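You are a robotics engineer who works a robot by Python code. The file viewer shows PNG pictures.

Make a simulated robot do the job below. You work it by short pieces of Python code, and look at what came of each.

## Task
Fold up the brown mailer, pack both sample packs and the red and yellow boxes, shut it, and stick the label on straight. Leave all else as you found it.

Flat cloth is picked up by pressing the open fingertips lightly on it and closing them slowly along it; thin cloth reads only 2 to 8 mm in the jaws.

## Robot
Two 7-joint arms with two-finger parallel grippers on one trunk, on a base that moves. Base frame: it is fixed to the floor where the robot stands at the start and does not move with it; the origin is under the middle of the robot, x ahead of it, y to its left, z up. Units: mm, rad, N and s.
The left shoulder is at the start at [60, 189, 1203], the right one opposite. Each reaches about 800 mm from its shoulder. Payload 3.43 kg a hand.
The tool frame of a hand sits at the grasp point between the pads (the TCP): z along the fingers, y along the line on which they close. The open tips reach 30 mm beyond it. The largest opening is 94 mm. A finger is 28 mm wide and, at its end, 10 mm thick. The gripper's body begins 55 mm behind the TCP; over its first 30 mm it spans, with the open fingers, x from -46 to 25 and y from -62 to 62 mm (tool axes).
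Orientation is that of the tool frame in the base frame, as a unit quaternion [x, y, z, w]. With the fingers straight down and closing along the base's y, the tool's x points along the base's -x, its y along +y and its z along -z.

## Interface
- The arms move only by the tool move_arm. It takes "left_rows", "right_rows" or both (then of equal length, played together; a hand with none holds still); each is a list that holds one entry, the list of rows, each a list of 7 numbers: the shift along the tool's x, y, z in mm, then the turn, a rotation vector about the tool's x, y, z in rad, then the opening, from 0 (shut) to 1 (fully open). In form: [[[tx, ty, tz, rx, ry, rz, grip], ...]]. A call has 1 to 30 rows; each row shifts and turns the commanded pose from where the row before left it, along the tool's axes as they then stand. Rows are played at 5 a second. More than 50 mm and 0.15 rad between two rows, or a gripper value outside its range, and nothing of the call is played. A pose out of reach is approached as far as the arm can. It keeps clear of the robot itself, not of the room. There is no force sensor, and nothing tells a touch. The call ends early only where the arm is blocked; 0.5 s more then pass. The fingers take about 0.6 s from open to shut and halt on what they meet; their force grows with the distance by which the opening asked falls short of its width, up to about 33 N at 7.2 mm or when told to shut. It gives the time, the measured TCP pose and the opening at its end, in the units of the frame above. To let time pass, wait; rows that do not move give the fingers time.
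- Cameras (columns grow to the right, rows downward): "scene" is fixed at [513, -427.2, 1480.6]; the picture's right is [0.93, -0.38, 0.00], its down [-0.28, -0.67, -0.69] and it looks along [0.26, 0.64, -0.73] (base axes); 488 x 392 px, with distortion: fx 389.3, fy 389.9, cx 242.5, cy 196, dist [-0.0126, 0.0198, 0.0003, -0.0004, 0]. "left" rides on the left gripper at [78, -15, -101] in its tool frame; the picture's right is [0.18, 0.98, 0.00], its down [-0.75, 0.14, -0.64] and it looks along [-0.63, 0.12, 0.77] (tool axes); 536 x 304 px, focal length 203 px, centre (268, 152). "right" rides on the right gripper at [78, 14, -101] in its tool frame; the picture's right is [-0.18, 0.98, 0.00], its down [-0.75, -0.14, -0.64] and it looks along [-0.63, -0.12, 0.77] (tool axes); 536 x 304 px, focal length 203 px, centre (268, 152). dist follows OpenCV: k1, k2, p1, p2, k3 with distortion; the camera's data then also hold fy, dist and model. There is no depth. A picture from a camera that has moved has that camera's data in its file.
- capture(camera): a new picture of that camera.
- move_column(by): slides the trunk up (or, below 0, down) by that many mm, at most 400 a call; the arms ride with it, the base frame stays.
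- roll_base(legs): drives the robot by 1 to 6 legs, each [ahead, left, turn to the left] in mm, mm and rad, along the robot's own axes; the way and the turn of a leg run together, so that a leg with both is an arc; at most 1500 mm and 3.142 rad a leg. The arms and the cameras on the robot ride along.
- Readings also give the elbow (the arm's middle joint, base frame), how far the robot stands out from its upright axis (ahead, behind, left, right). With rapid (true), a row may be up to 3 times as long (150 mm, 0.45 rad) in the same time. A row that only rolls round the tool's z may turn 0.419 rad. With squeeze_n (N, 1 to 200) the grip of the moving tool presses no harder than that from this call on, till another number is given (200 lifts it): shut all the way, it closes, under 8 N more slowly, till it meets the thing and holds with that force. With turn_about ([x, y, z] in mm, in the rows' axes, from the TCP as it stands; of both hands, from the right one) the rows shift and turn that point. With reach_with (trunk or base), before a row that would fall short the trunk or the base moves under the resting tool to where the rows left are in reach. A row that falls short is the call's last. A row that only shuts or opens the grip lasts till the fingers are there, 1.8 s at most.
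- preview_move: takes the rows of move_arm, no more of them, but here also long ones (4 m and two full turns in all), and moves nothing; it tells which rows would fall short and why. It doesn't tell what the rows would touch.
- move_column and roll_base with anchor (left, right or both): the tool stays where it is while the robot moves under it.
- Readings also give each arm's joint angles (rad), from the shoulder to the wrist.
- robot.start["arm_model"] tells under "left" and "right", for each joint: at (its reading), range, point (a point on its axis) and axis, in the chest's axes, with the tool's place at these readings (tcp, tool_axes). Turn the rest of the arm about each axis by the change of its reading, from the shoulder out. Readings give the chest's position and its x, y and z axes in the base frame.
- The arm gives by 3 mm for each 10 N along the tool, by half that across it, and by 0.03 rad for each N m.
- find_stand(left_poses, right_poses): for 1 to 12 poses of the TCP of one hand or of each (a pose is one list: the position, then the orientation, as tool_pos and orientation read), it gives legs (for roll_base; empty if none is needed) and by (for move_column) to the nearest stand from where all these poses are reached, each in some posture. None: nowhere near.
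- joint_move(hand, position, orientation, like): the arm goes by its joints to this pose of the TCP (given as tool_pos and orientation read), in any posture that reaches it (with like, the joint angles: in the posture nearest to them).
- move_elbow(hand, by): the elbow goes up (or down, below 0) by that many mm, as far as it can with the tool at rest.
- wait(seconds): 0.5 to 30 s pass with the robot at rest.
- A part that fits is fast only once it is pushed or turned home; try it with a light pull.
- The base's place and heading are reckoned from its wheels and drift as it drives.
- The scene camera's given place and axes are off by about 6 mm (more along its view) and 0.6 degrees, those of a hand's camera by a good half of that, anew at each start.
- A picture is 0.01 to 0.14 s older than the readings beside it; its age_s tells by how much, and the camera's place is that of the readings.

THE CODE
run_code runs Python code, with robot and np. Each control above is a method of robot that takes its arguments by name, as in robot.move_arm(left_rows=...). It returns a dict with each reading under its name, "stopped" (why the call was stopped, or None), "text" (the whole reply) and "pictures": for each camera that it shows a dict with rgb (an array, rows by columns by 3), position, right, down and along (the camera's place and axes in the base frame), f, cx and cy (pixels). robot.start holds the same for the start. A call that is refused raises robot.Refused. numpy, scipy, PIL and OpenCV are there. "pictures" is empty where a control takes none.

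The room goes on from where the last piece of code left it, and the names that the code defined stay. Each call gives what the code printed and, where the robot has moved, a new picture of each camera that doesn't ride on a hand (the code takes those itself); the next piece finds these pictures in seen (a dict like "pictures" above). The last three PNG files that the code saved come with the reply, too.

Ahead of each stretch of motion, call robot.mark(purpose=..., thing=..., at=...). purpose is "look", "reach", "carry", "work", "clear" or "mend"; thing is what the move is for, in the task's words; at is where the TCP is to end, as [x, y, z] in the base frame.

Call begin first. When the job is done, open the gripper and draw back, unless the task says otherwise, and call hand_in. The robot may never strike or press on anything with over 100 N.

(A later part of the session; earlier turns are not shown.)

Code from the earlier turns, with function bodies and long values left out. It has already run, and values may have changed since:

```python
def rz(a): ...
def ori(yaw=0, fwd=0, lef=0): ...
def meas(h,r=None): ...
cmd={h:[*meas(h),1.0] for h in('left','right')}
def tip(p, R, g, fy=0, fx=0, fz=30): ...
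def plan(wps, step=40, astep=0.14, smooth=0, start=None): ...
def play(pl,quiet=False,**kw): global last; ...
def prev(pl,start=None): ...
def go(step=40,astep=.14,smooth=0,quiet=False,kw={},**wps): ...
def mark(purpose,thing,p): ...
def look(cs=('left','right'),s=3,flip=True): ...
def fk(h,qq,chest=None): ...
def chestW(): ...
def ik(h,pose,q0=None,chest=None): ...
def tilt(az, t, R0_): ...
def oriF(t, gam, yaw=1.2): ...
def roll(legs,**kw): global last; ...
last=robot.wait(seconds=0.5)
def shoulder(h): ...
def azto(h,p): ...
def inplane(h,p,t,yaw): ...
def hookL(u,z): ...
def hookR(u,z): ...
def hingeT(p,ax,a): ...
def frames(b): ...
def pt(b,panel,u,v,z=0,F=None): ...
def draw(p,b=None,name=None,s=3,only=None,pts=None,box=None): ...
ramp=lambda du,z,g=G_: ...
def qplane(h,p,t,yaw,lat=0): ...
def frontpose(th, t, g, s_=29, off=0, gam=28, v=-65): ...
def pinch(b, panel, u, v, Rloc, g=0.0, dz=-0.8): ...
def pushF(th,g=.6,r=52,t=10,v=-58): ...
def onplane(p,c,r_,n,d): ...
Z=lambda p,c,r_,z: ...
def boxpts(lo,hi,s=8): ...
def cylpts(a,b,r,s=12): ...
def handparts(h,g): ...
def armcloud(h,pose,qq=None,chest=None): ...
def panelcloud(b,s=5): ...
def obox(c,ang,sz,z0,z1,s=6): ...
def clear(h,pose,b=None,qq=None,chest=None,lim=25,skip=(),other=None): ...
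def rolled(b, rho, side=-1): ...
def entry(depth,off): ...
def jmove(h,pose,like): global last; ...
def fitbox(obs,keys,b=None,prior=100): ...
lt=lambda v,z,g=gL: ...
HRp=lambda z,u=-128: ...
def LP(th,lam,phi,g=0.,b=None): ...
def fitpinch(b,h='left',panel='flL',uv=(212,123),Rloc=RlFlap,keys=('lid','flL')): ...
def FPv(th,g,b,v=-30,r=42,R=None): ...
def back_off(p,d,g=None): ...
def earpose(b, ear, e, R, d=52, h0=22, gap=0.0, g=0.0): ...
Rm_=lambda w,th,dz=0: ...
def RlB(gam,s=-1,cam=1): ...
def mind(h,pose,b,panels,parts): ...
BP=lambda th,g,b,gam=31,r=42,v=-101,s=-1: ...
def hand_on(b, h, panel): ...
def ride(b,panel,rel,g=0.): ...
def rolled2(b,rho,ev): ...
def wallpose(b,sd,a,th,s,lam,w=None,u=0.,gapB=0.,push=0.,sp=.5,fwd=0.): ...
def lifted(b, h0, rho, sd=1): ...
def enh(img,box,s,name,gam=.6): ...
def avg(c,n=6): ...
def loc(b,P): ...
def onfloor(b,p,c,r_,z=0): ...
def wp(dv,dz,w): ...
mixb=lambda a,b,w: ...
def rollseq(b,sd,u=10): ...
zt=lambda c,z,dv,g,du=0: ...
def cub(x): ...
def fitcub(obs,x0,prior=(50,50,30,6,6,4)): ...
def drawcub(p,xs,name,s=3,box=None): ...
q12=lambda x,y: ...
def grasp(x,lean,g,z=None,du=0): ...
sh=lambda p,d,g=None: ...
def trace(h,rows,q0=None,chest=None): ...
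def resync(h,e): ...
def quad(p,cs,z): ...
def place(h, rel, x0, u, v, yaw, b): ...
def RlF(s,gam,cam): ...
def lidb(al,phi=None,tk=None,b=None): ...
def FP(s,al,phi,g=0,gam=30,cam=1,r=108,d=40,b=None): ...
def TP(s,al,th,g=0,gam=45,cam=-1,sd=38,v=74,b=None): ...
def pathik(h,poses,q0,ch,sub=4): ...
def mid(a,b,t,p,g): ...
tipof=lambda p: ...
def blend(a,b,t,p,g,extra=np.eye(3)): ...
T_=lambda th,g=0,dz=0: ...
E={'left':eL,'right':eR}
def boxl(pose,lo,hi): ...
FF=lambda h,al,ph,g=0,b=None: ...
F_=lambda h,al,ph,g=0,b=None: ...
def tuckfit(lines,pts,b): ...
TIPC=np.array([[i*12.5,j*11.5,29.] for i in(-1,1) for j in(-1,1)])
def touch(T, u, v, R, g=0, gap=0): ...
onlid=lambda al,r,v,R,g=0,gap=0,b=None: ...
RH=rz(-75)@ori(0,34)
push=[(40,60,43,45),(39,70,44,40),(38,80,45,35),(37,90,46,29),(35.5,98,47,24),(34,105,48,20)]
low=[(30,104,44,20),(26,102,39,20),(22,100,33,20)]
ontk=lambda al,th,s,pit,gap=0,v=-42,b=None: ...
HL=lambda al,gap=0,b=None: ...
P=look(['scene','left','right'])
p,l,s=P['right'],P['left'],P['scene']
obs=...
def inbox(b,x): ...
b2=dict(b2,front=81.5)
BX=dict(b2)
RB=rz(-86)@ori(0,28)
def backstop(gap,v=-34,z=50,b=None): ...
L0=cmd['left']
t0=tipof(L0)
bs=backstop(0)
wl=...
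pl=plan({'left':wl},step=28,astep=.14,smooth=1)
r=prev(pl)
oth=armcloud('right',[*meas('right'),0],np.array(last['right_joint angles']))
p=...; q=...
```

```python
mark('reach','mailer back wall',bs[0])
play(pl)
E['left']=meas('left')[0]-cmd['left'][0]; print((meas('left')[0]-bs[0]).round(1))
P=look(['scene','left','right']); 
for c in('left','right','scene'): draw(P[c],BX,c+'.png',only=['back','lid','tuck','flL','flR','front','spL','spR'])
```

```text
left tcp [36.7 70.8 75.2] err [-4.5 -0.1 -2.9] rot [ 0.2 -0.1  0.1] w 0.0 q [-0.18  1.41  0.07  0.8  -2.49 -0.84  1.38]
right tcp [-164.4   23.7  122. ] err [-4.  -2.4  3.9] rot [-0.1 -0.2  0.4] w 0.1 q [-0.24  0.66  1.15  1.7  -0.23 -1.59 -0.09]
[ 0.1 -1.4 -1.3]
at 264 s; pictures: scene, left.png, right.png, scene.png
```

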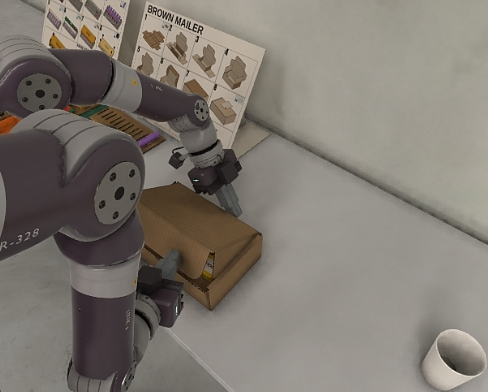

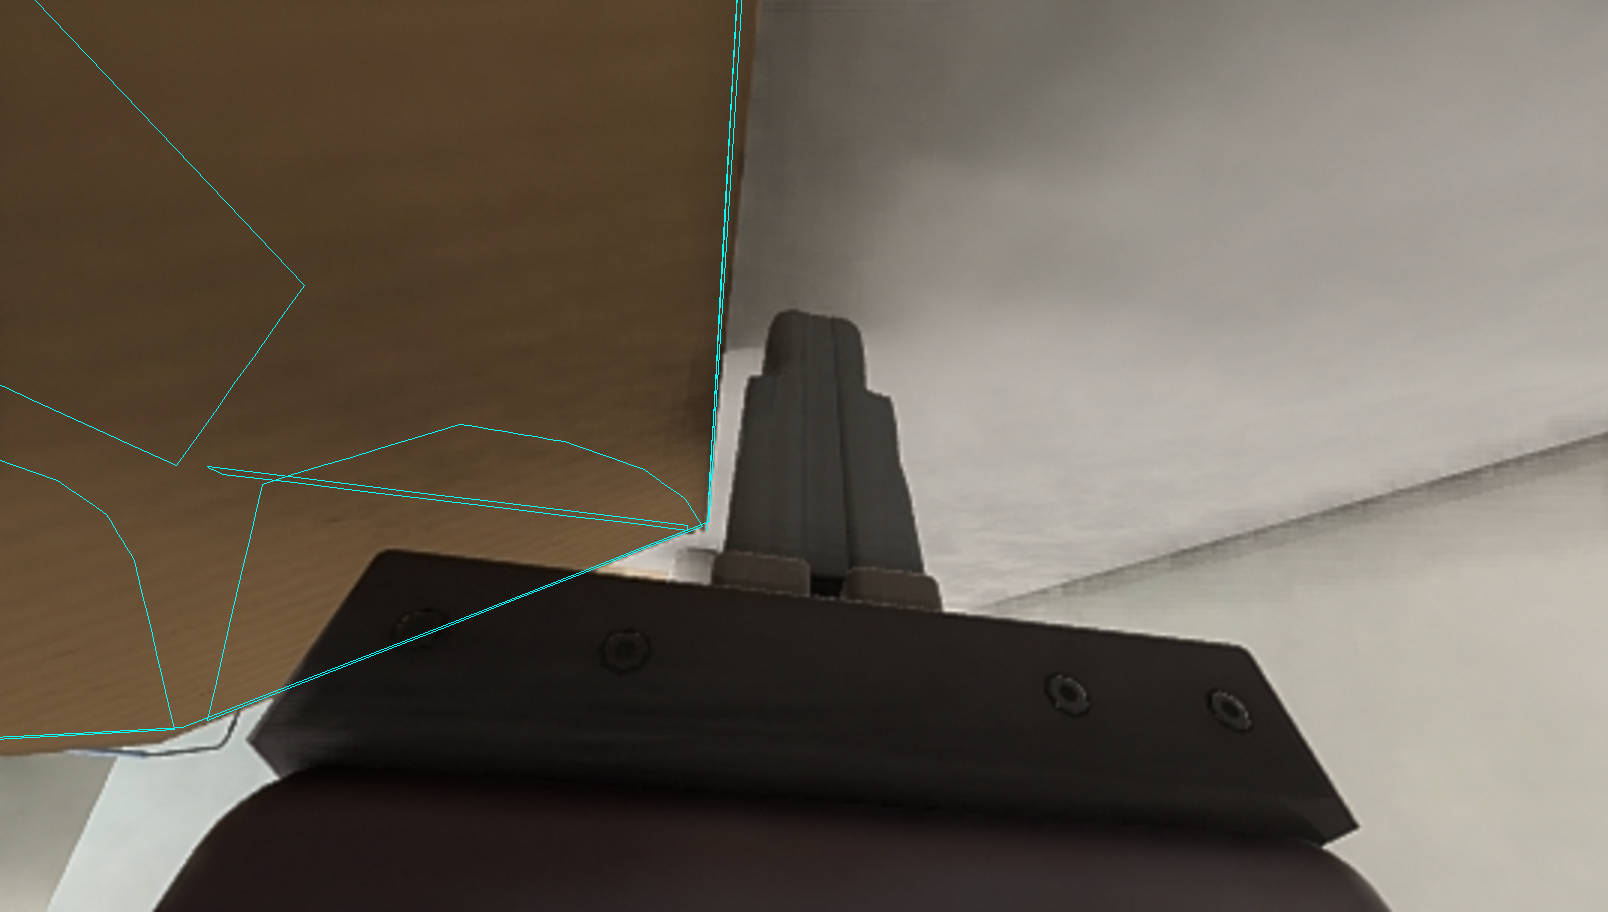

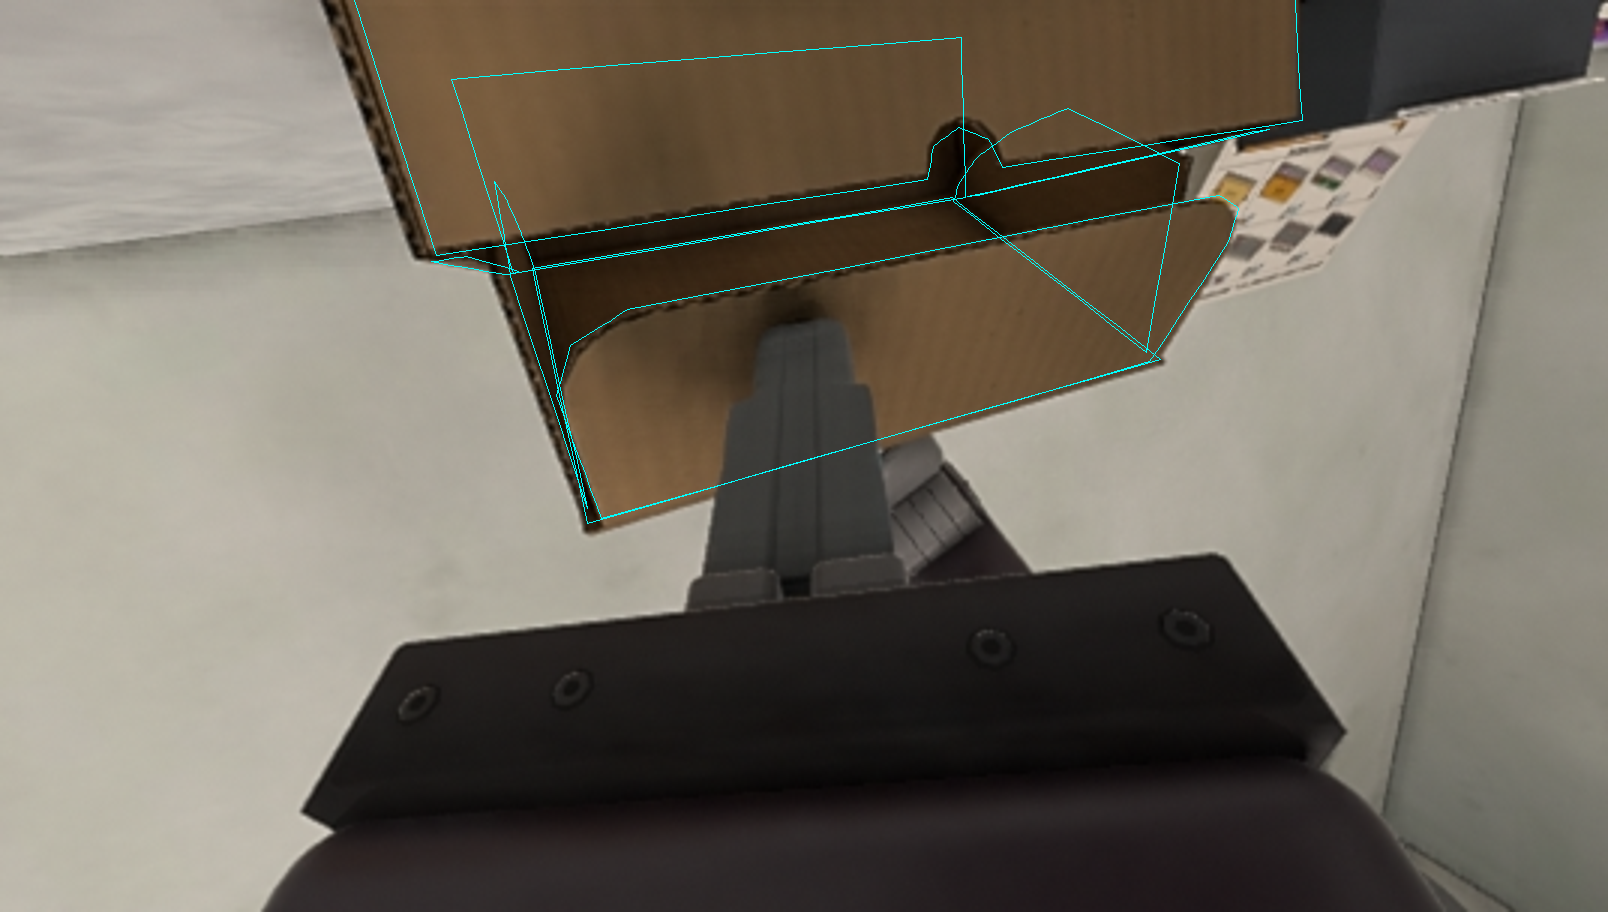

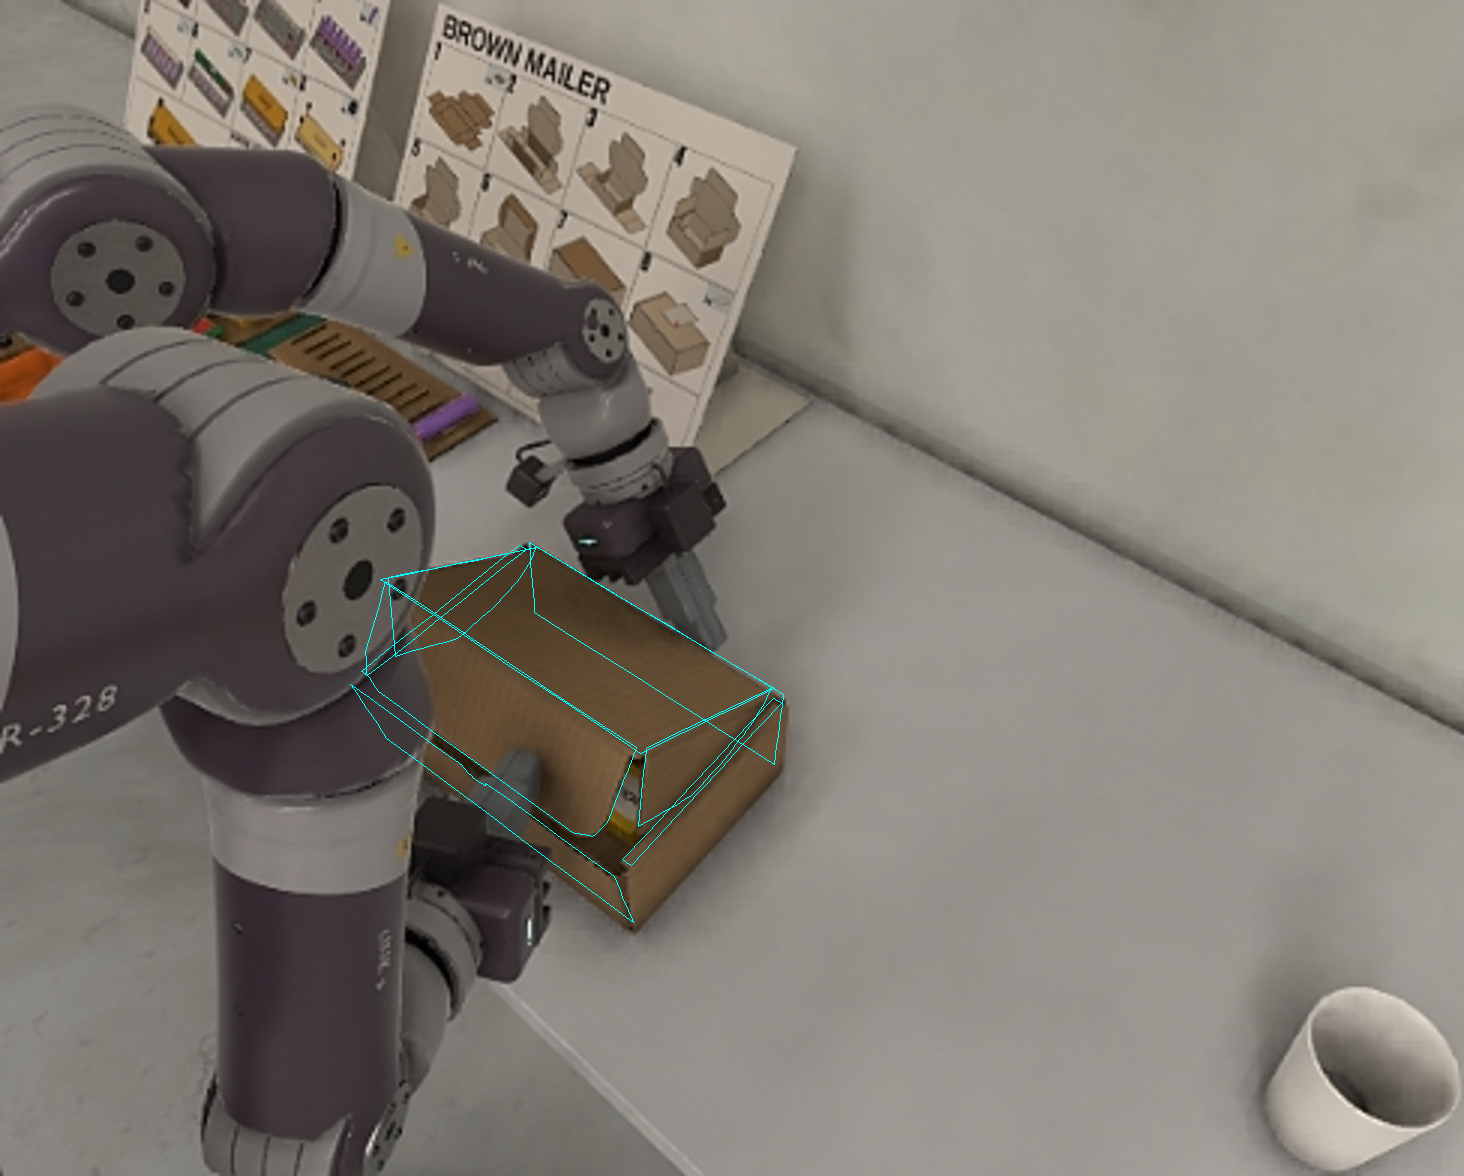

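```python
E['right']=meas('right')[0]-cmd['right'][0]
Rr=cmd['right'][1]; ps=meas('right'); T=np.linalg.inv(frames(BX)['tuck']); cf=T@[*(ps[0]+ps[1]@TIPC[2]),1]
def stick(al,th,b=None):
    T=frames(lidb(al,None,th,b))['tuck']; p=[(T@cf)[:3]-Rr@TIPC[2],Rr,0]; n=-T[:3,2]
    d=((p[0]+TIPC@Rr.T-(T@cf)[:3])@n).min(); return sh(p,-n*d-E['right'])
fw=rz(BX['yaw'])@[1,0,0]
L0=cmd['left']
mark('work','mailer lid tuck',stick(22,101)[0])
go(left=[sh(L0,-fw*4),sh(L0,-fw*4.5)],right=[stick(29.5,93),stick(28.5,102)],step=6)
P=look(['scene','left','right']); 
for c in('left','right','scene'): draw(P[c],lidb(28.5,90,102),c+'.png',only=['back','lid','tuck','flL','flR','front','spL','spR'])
```

```text
left tcp [35.2 71.3 77.5] err [-1.6  0.7 -0.6] rot [ 0.2 -0.4  0.1] w 0.0 q [-0.18  1.39  0.08  0.82 -2.48 -0.82  1.37]
right tcp [-152.7   24.2  111.8] err [-5.1 -2.8  3.3] rot [-0.1 -0.1  0.3] w 0.1 q [-0.24  0.71  1.13  1.64 -0.24 -1.56 -0.09]
at 265 s; pictures: scene, left.png, right.png, scene.png
```

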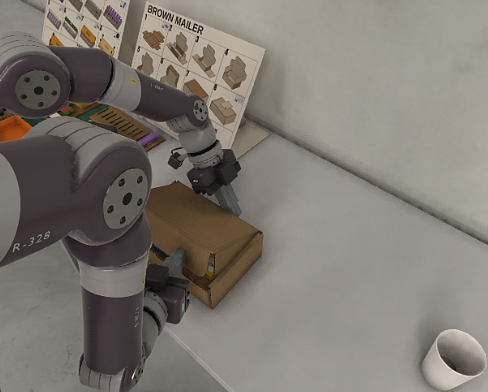

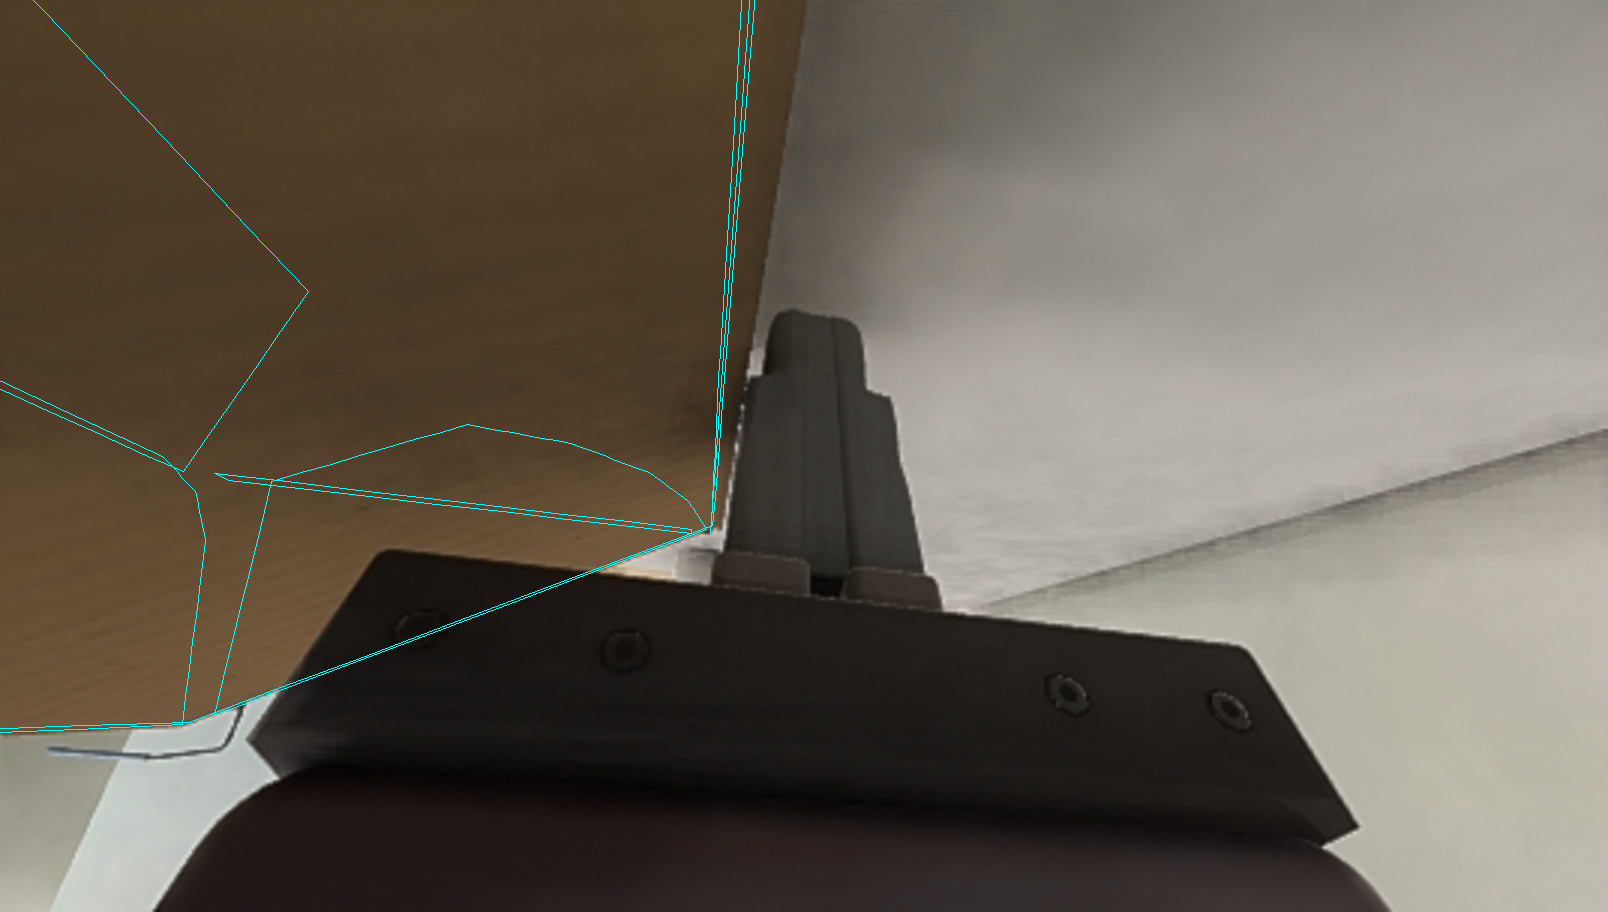

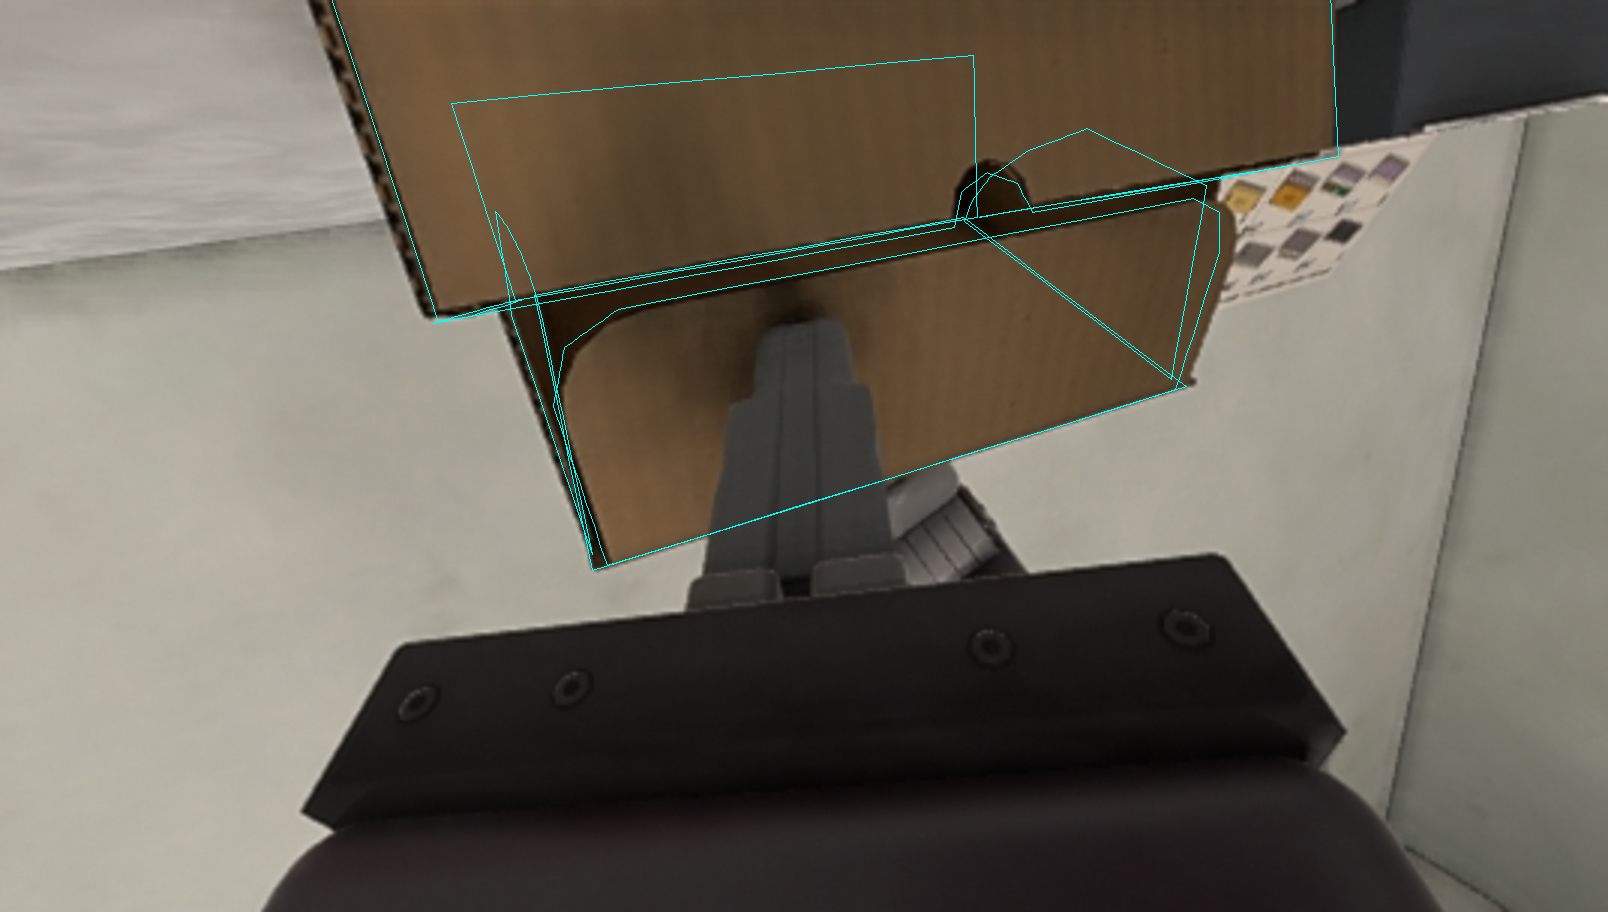

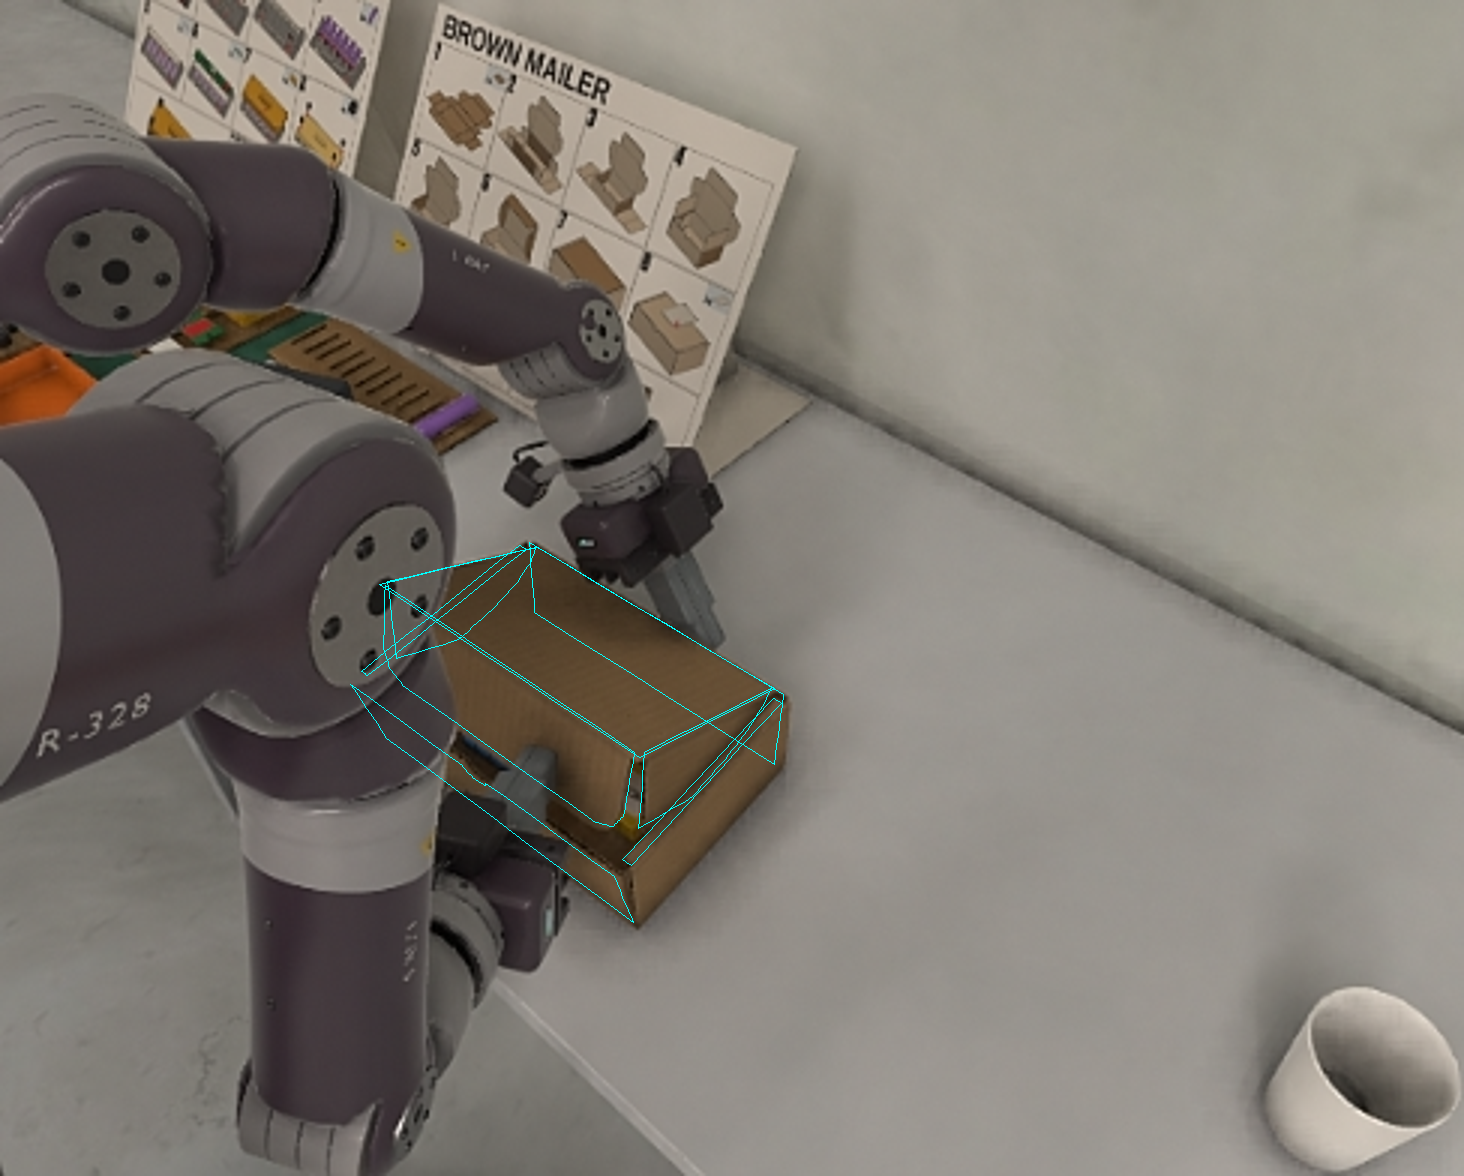

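```python
R0=cmd['right']; print((stick(21.5,102)[0]-stick(28.5,102)[0]).round(1))
go(right=[sh(R0,fw*1.0+[0,0,-17])],step=6)
P=look(['scene','right']); 
for c in('right','scene'): draw(P[c],lidb(21.5,90,100,dict(BX,u=BX['u']+2.5)),c+'.png',only=['back','lid','tuck','flL','flR','front','spL','spR'])
```

```text
[ -4.2  -0.3 -17.6]
left tcp [35.2 71.3 77.5] err [-1.6  0.7 -0.6] rot [ 0.1 -0.3 -0.1] w 0.0 q [-0.18  1.39  0.08  0.82 -2.48 -0.82  1.37]
right tcp [-152.5   24.7   95.3] err [-5.9 -2.5  3.8] rot [-0.1 -0.1  0.3] w 0.1 q [-0.23  0.78  1.13  1.58 -0.25 -1.57 -0.09]
at 266 s; pictures: scene, right.png, scene.png
```

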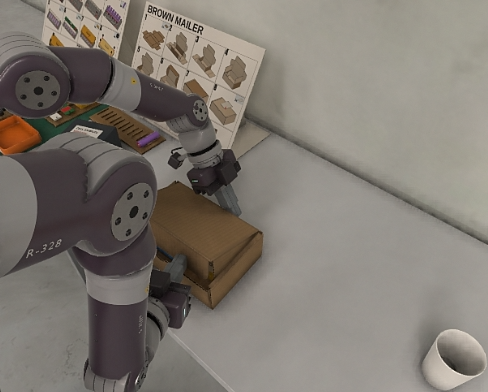

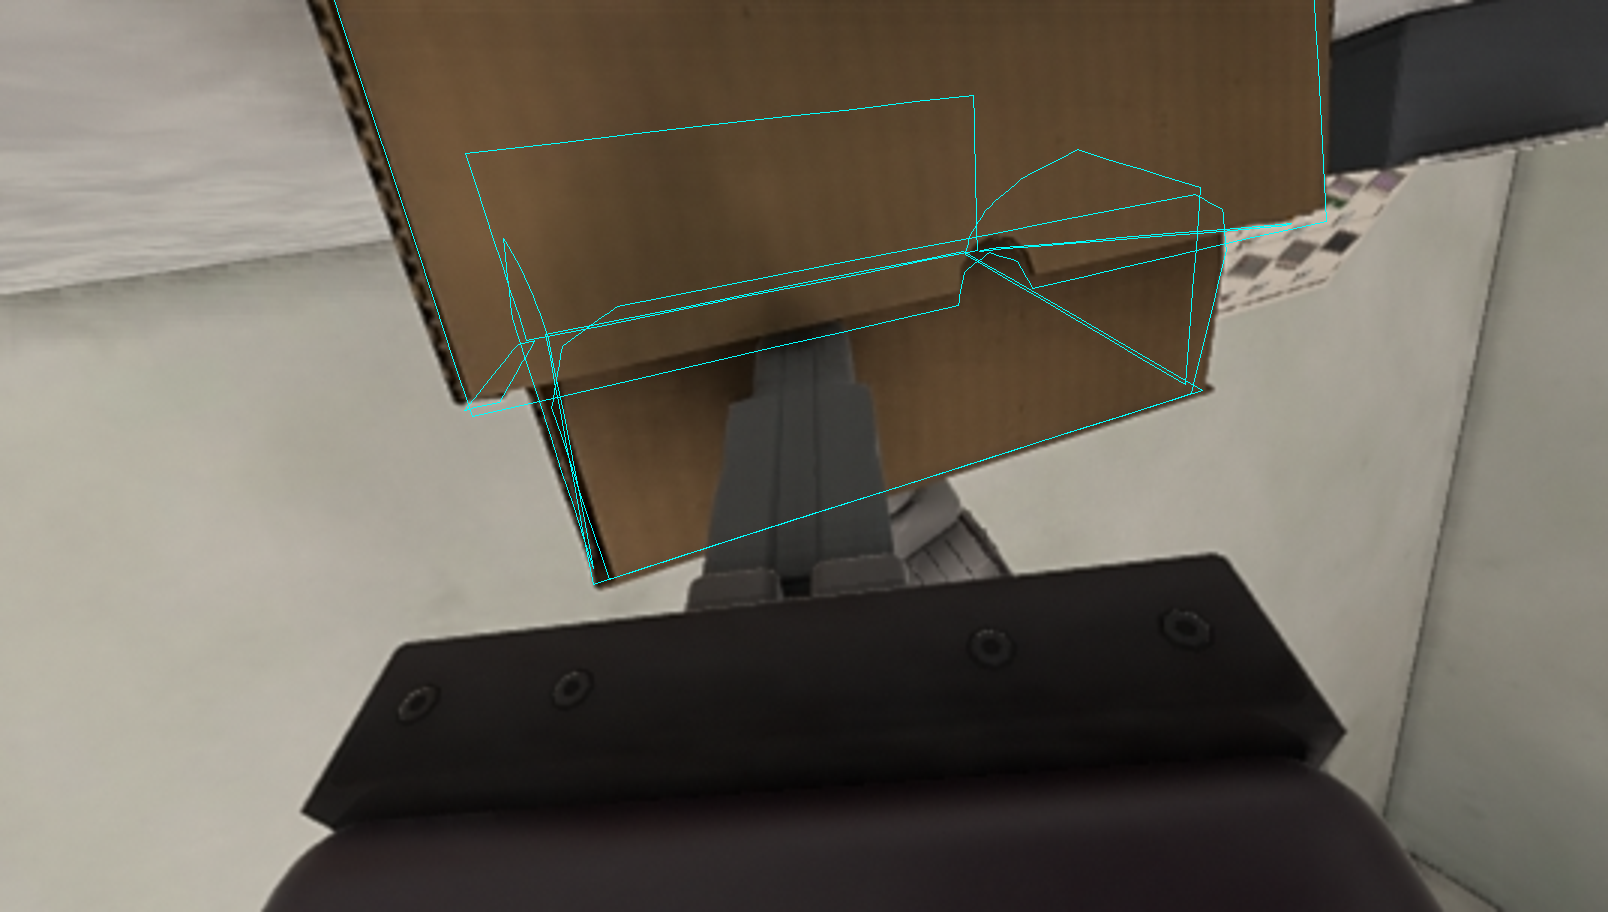

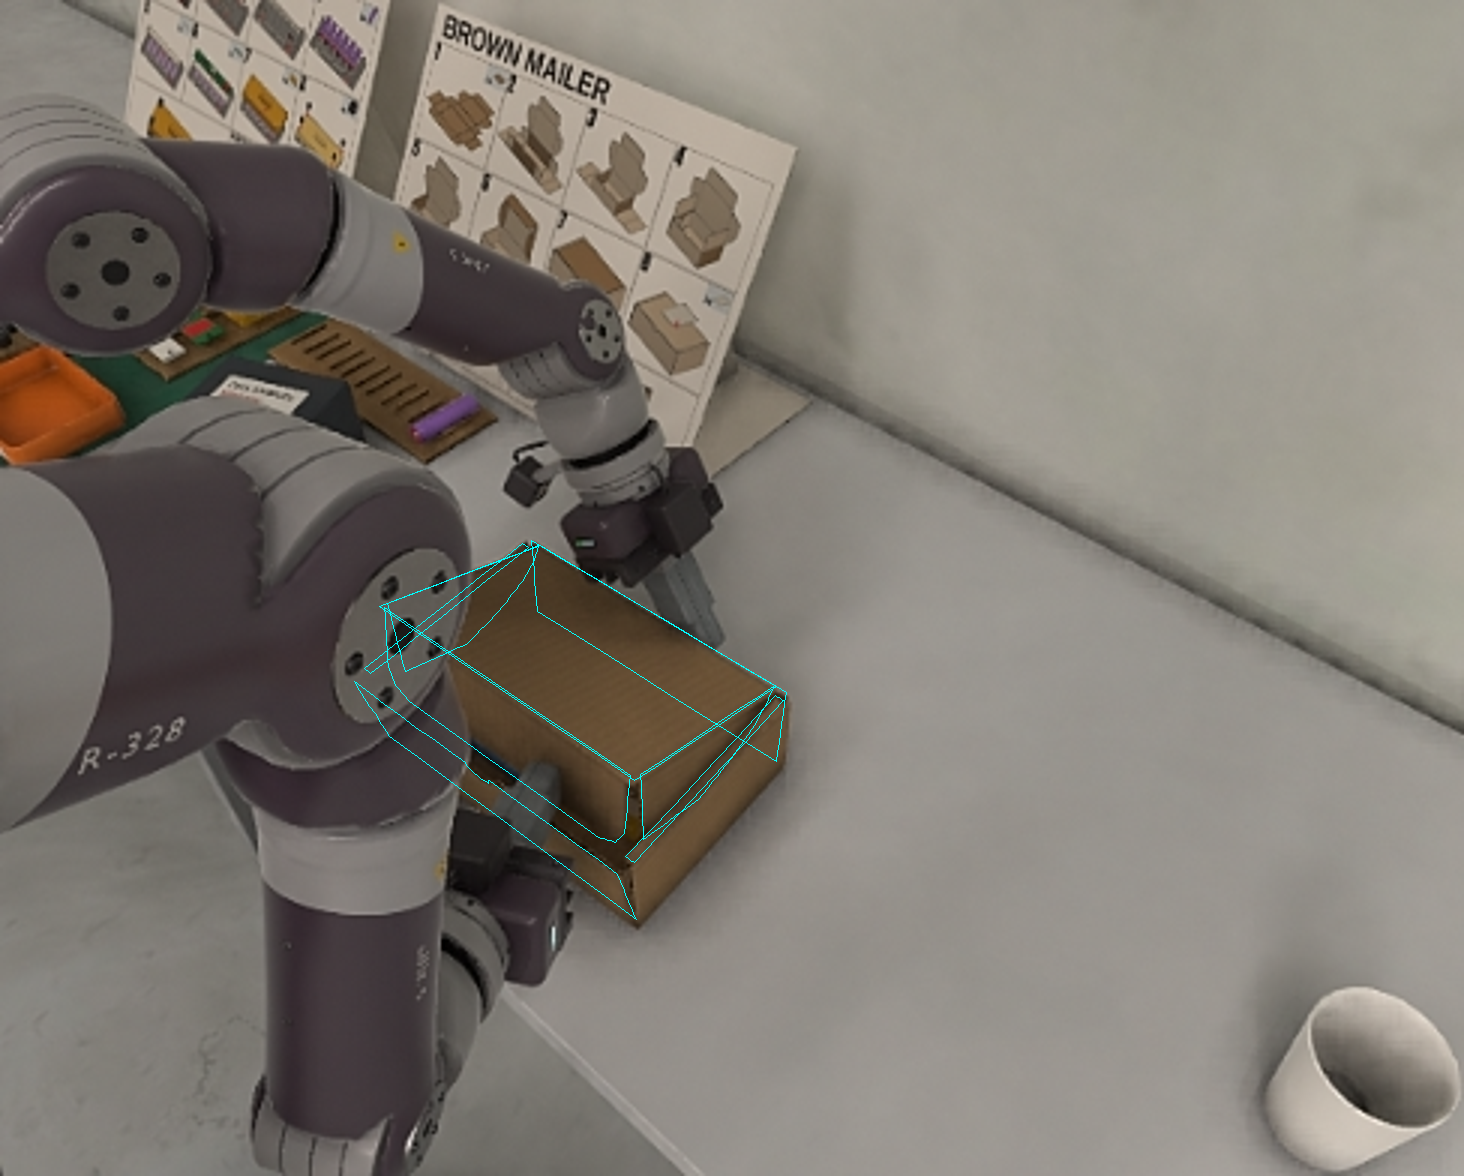

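```python
BX=lidb(21.5,90,100,dict(BX,u=BX['u']+1.5,v=BX['v']-.5,yaw=3.3))
E['left']=np.array([-3.5,1.,-1.8])
RH=rz(-80)@ori(0,30)
bS=dict(BX,u=BX['u']+4)
hold=onlid(21.5,108,25,RH,0,7,bS); L0=cmd['left']; t0=tipof(L0); print(tipof(hold).round())
wl=[sh(L0,fw*3+[0,10,22]),blend(L0,hold,.3,t0+[-2,26,62],0),blend(L0,hold,.8,tipof(hold)+[38,-6,14],0),sh(hold,-E['left']+[2,0,5]),sh(hold,-E['left'])]
pl=plan({'left':wl},step=28,astep=.14,smooth=1); r=prev(pl)
q=np.array(last['left_joint angles']); oth=armcloud('right',[*meas('right'),0],np.array(last['right_joint angles']))
for p in pl['left']:
    q,e=ik('left',p,q); print(tipof(p).round(),q.round(2),round(e,1),clear('left',sh(p,E['left']),bS,q,lim=22,skip=('green','red','blue','yellow'),other=oth))
assert 'every row' in r['text']
mark('reach','mailer lid',hold[0])
play(pl)
E['left']=meas('left')[0]-cmd['left'][0]
P=look(['scene','left','right']); 
for c in('left','right','scene'): draw(P[c],bS,c+'.png',only=['back','lid','tuck','flL','flR','front','spL','spR'])
```

```text
[-72. 109. 128.]
7 rows: every row is in reach
[40. 67. 75.] [-0.16  1.35  0.06  0.84 -2.5  -0.87  1.39] 0.0 finger-back 2, finger-lid 2
[38. 77. 99.] [-0.15  1.26  0.09  0.92 -2.49 -0.86  1.37] 0.0 finger-back 19, finger-lid 18
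[ 23.  86. 117.] [-0.13  1.12  0.15  1.06 -2.44 -0.81  1.32] 0.0 
[  1.  93. 128.] [-0.12  1.    0.21  1.21 -2.38 -0.75  1.24] 0.0 
[-22.  99. 136.] [-0.11  0.88  0.28  1.33 -2.3  -0.69  1.16] 0.0 
[-47. 105. 139.] [-0.1   0.78  0.34  1.44 -2.22 -0.64  1.06] 0.0 
[-69. 108. 130.] [-0.1   0.72  0.42  1.5  -2.11 -0.6   0.94] 0.0 finger-lid 8
left tcp [-73.2 124.2 154.2] err [-1.8  1.2 -1.6] rot [ 0.1 -0.5  0.2] w 0.0 q [-0.1   0.7   0.45  1.53 -2.07 -0.58  0.89]
right tcp [-149.4   24.9   93.9] err [-2.8 -2.3  2.4] rot [-0.1 -0.1  0.3] w 0.1 q [-0.23  0.78  1.13  1.57 -0.24 -1.56 -0.09]
at 268 s; pictures: scene, left.png, right.png, scene.png
```

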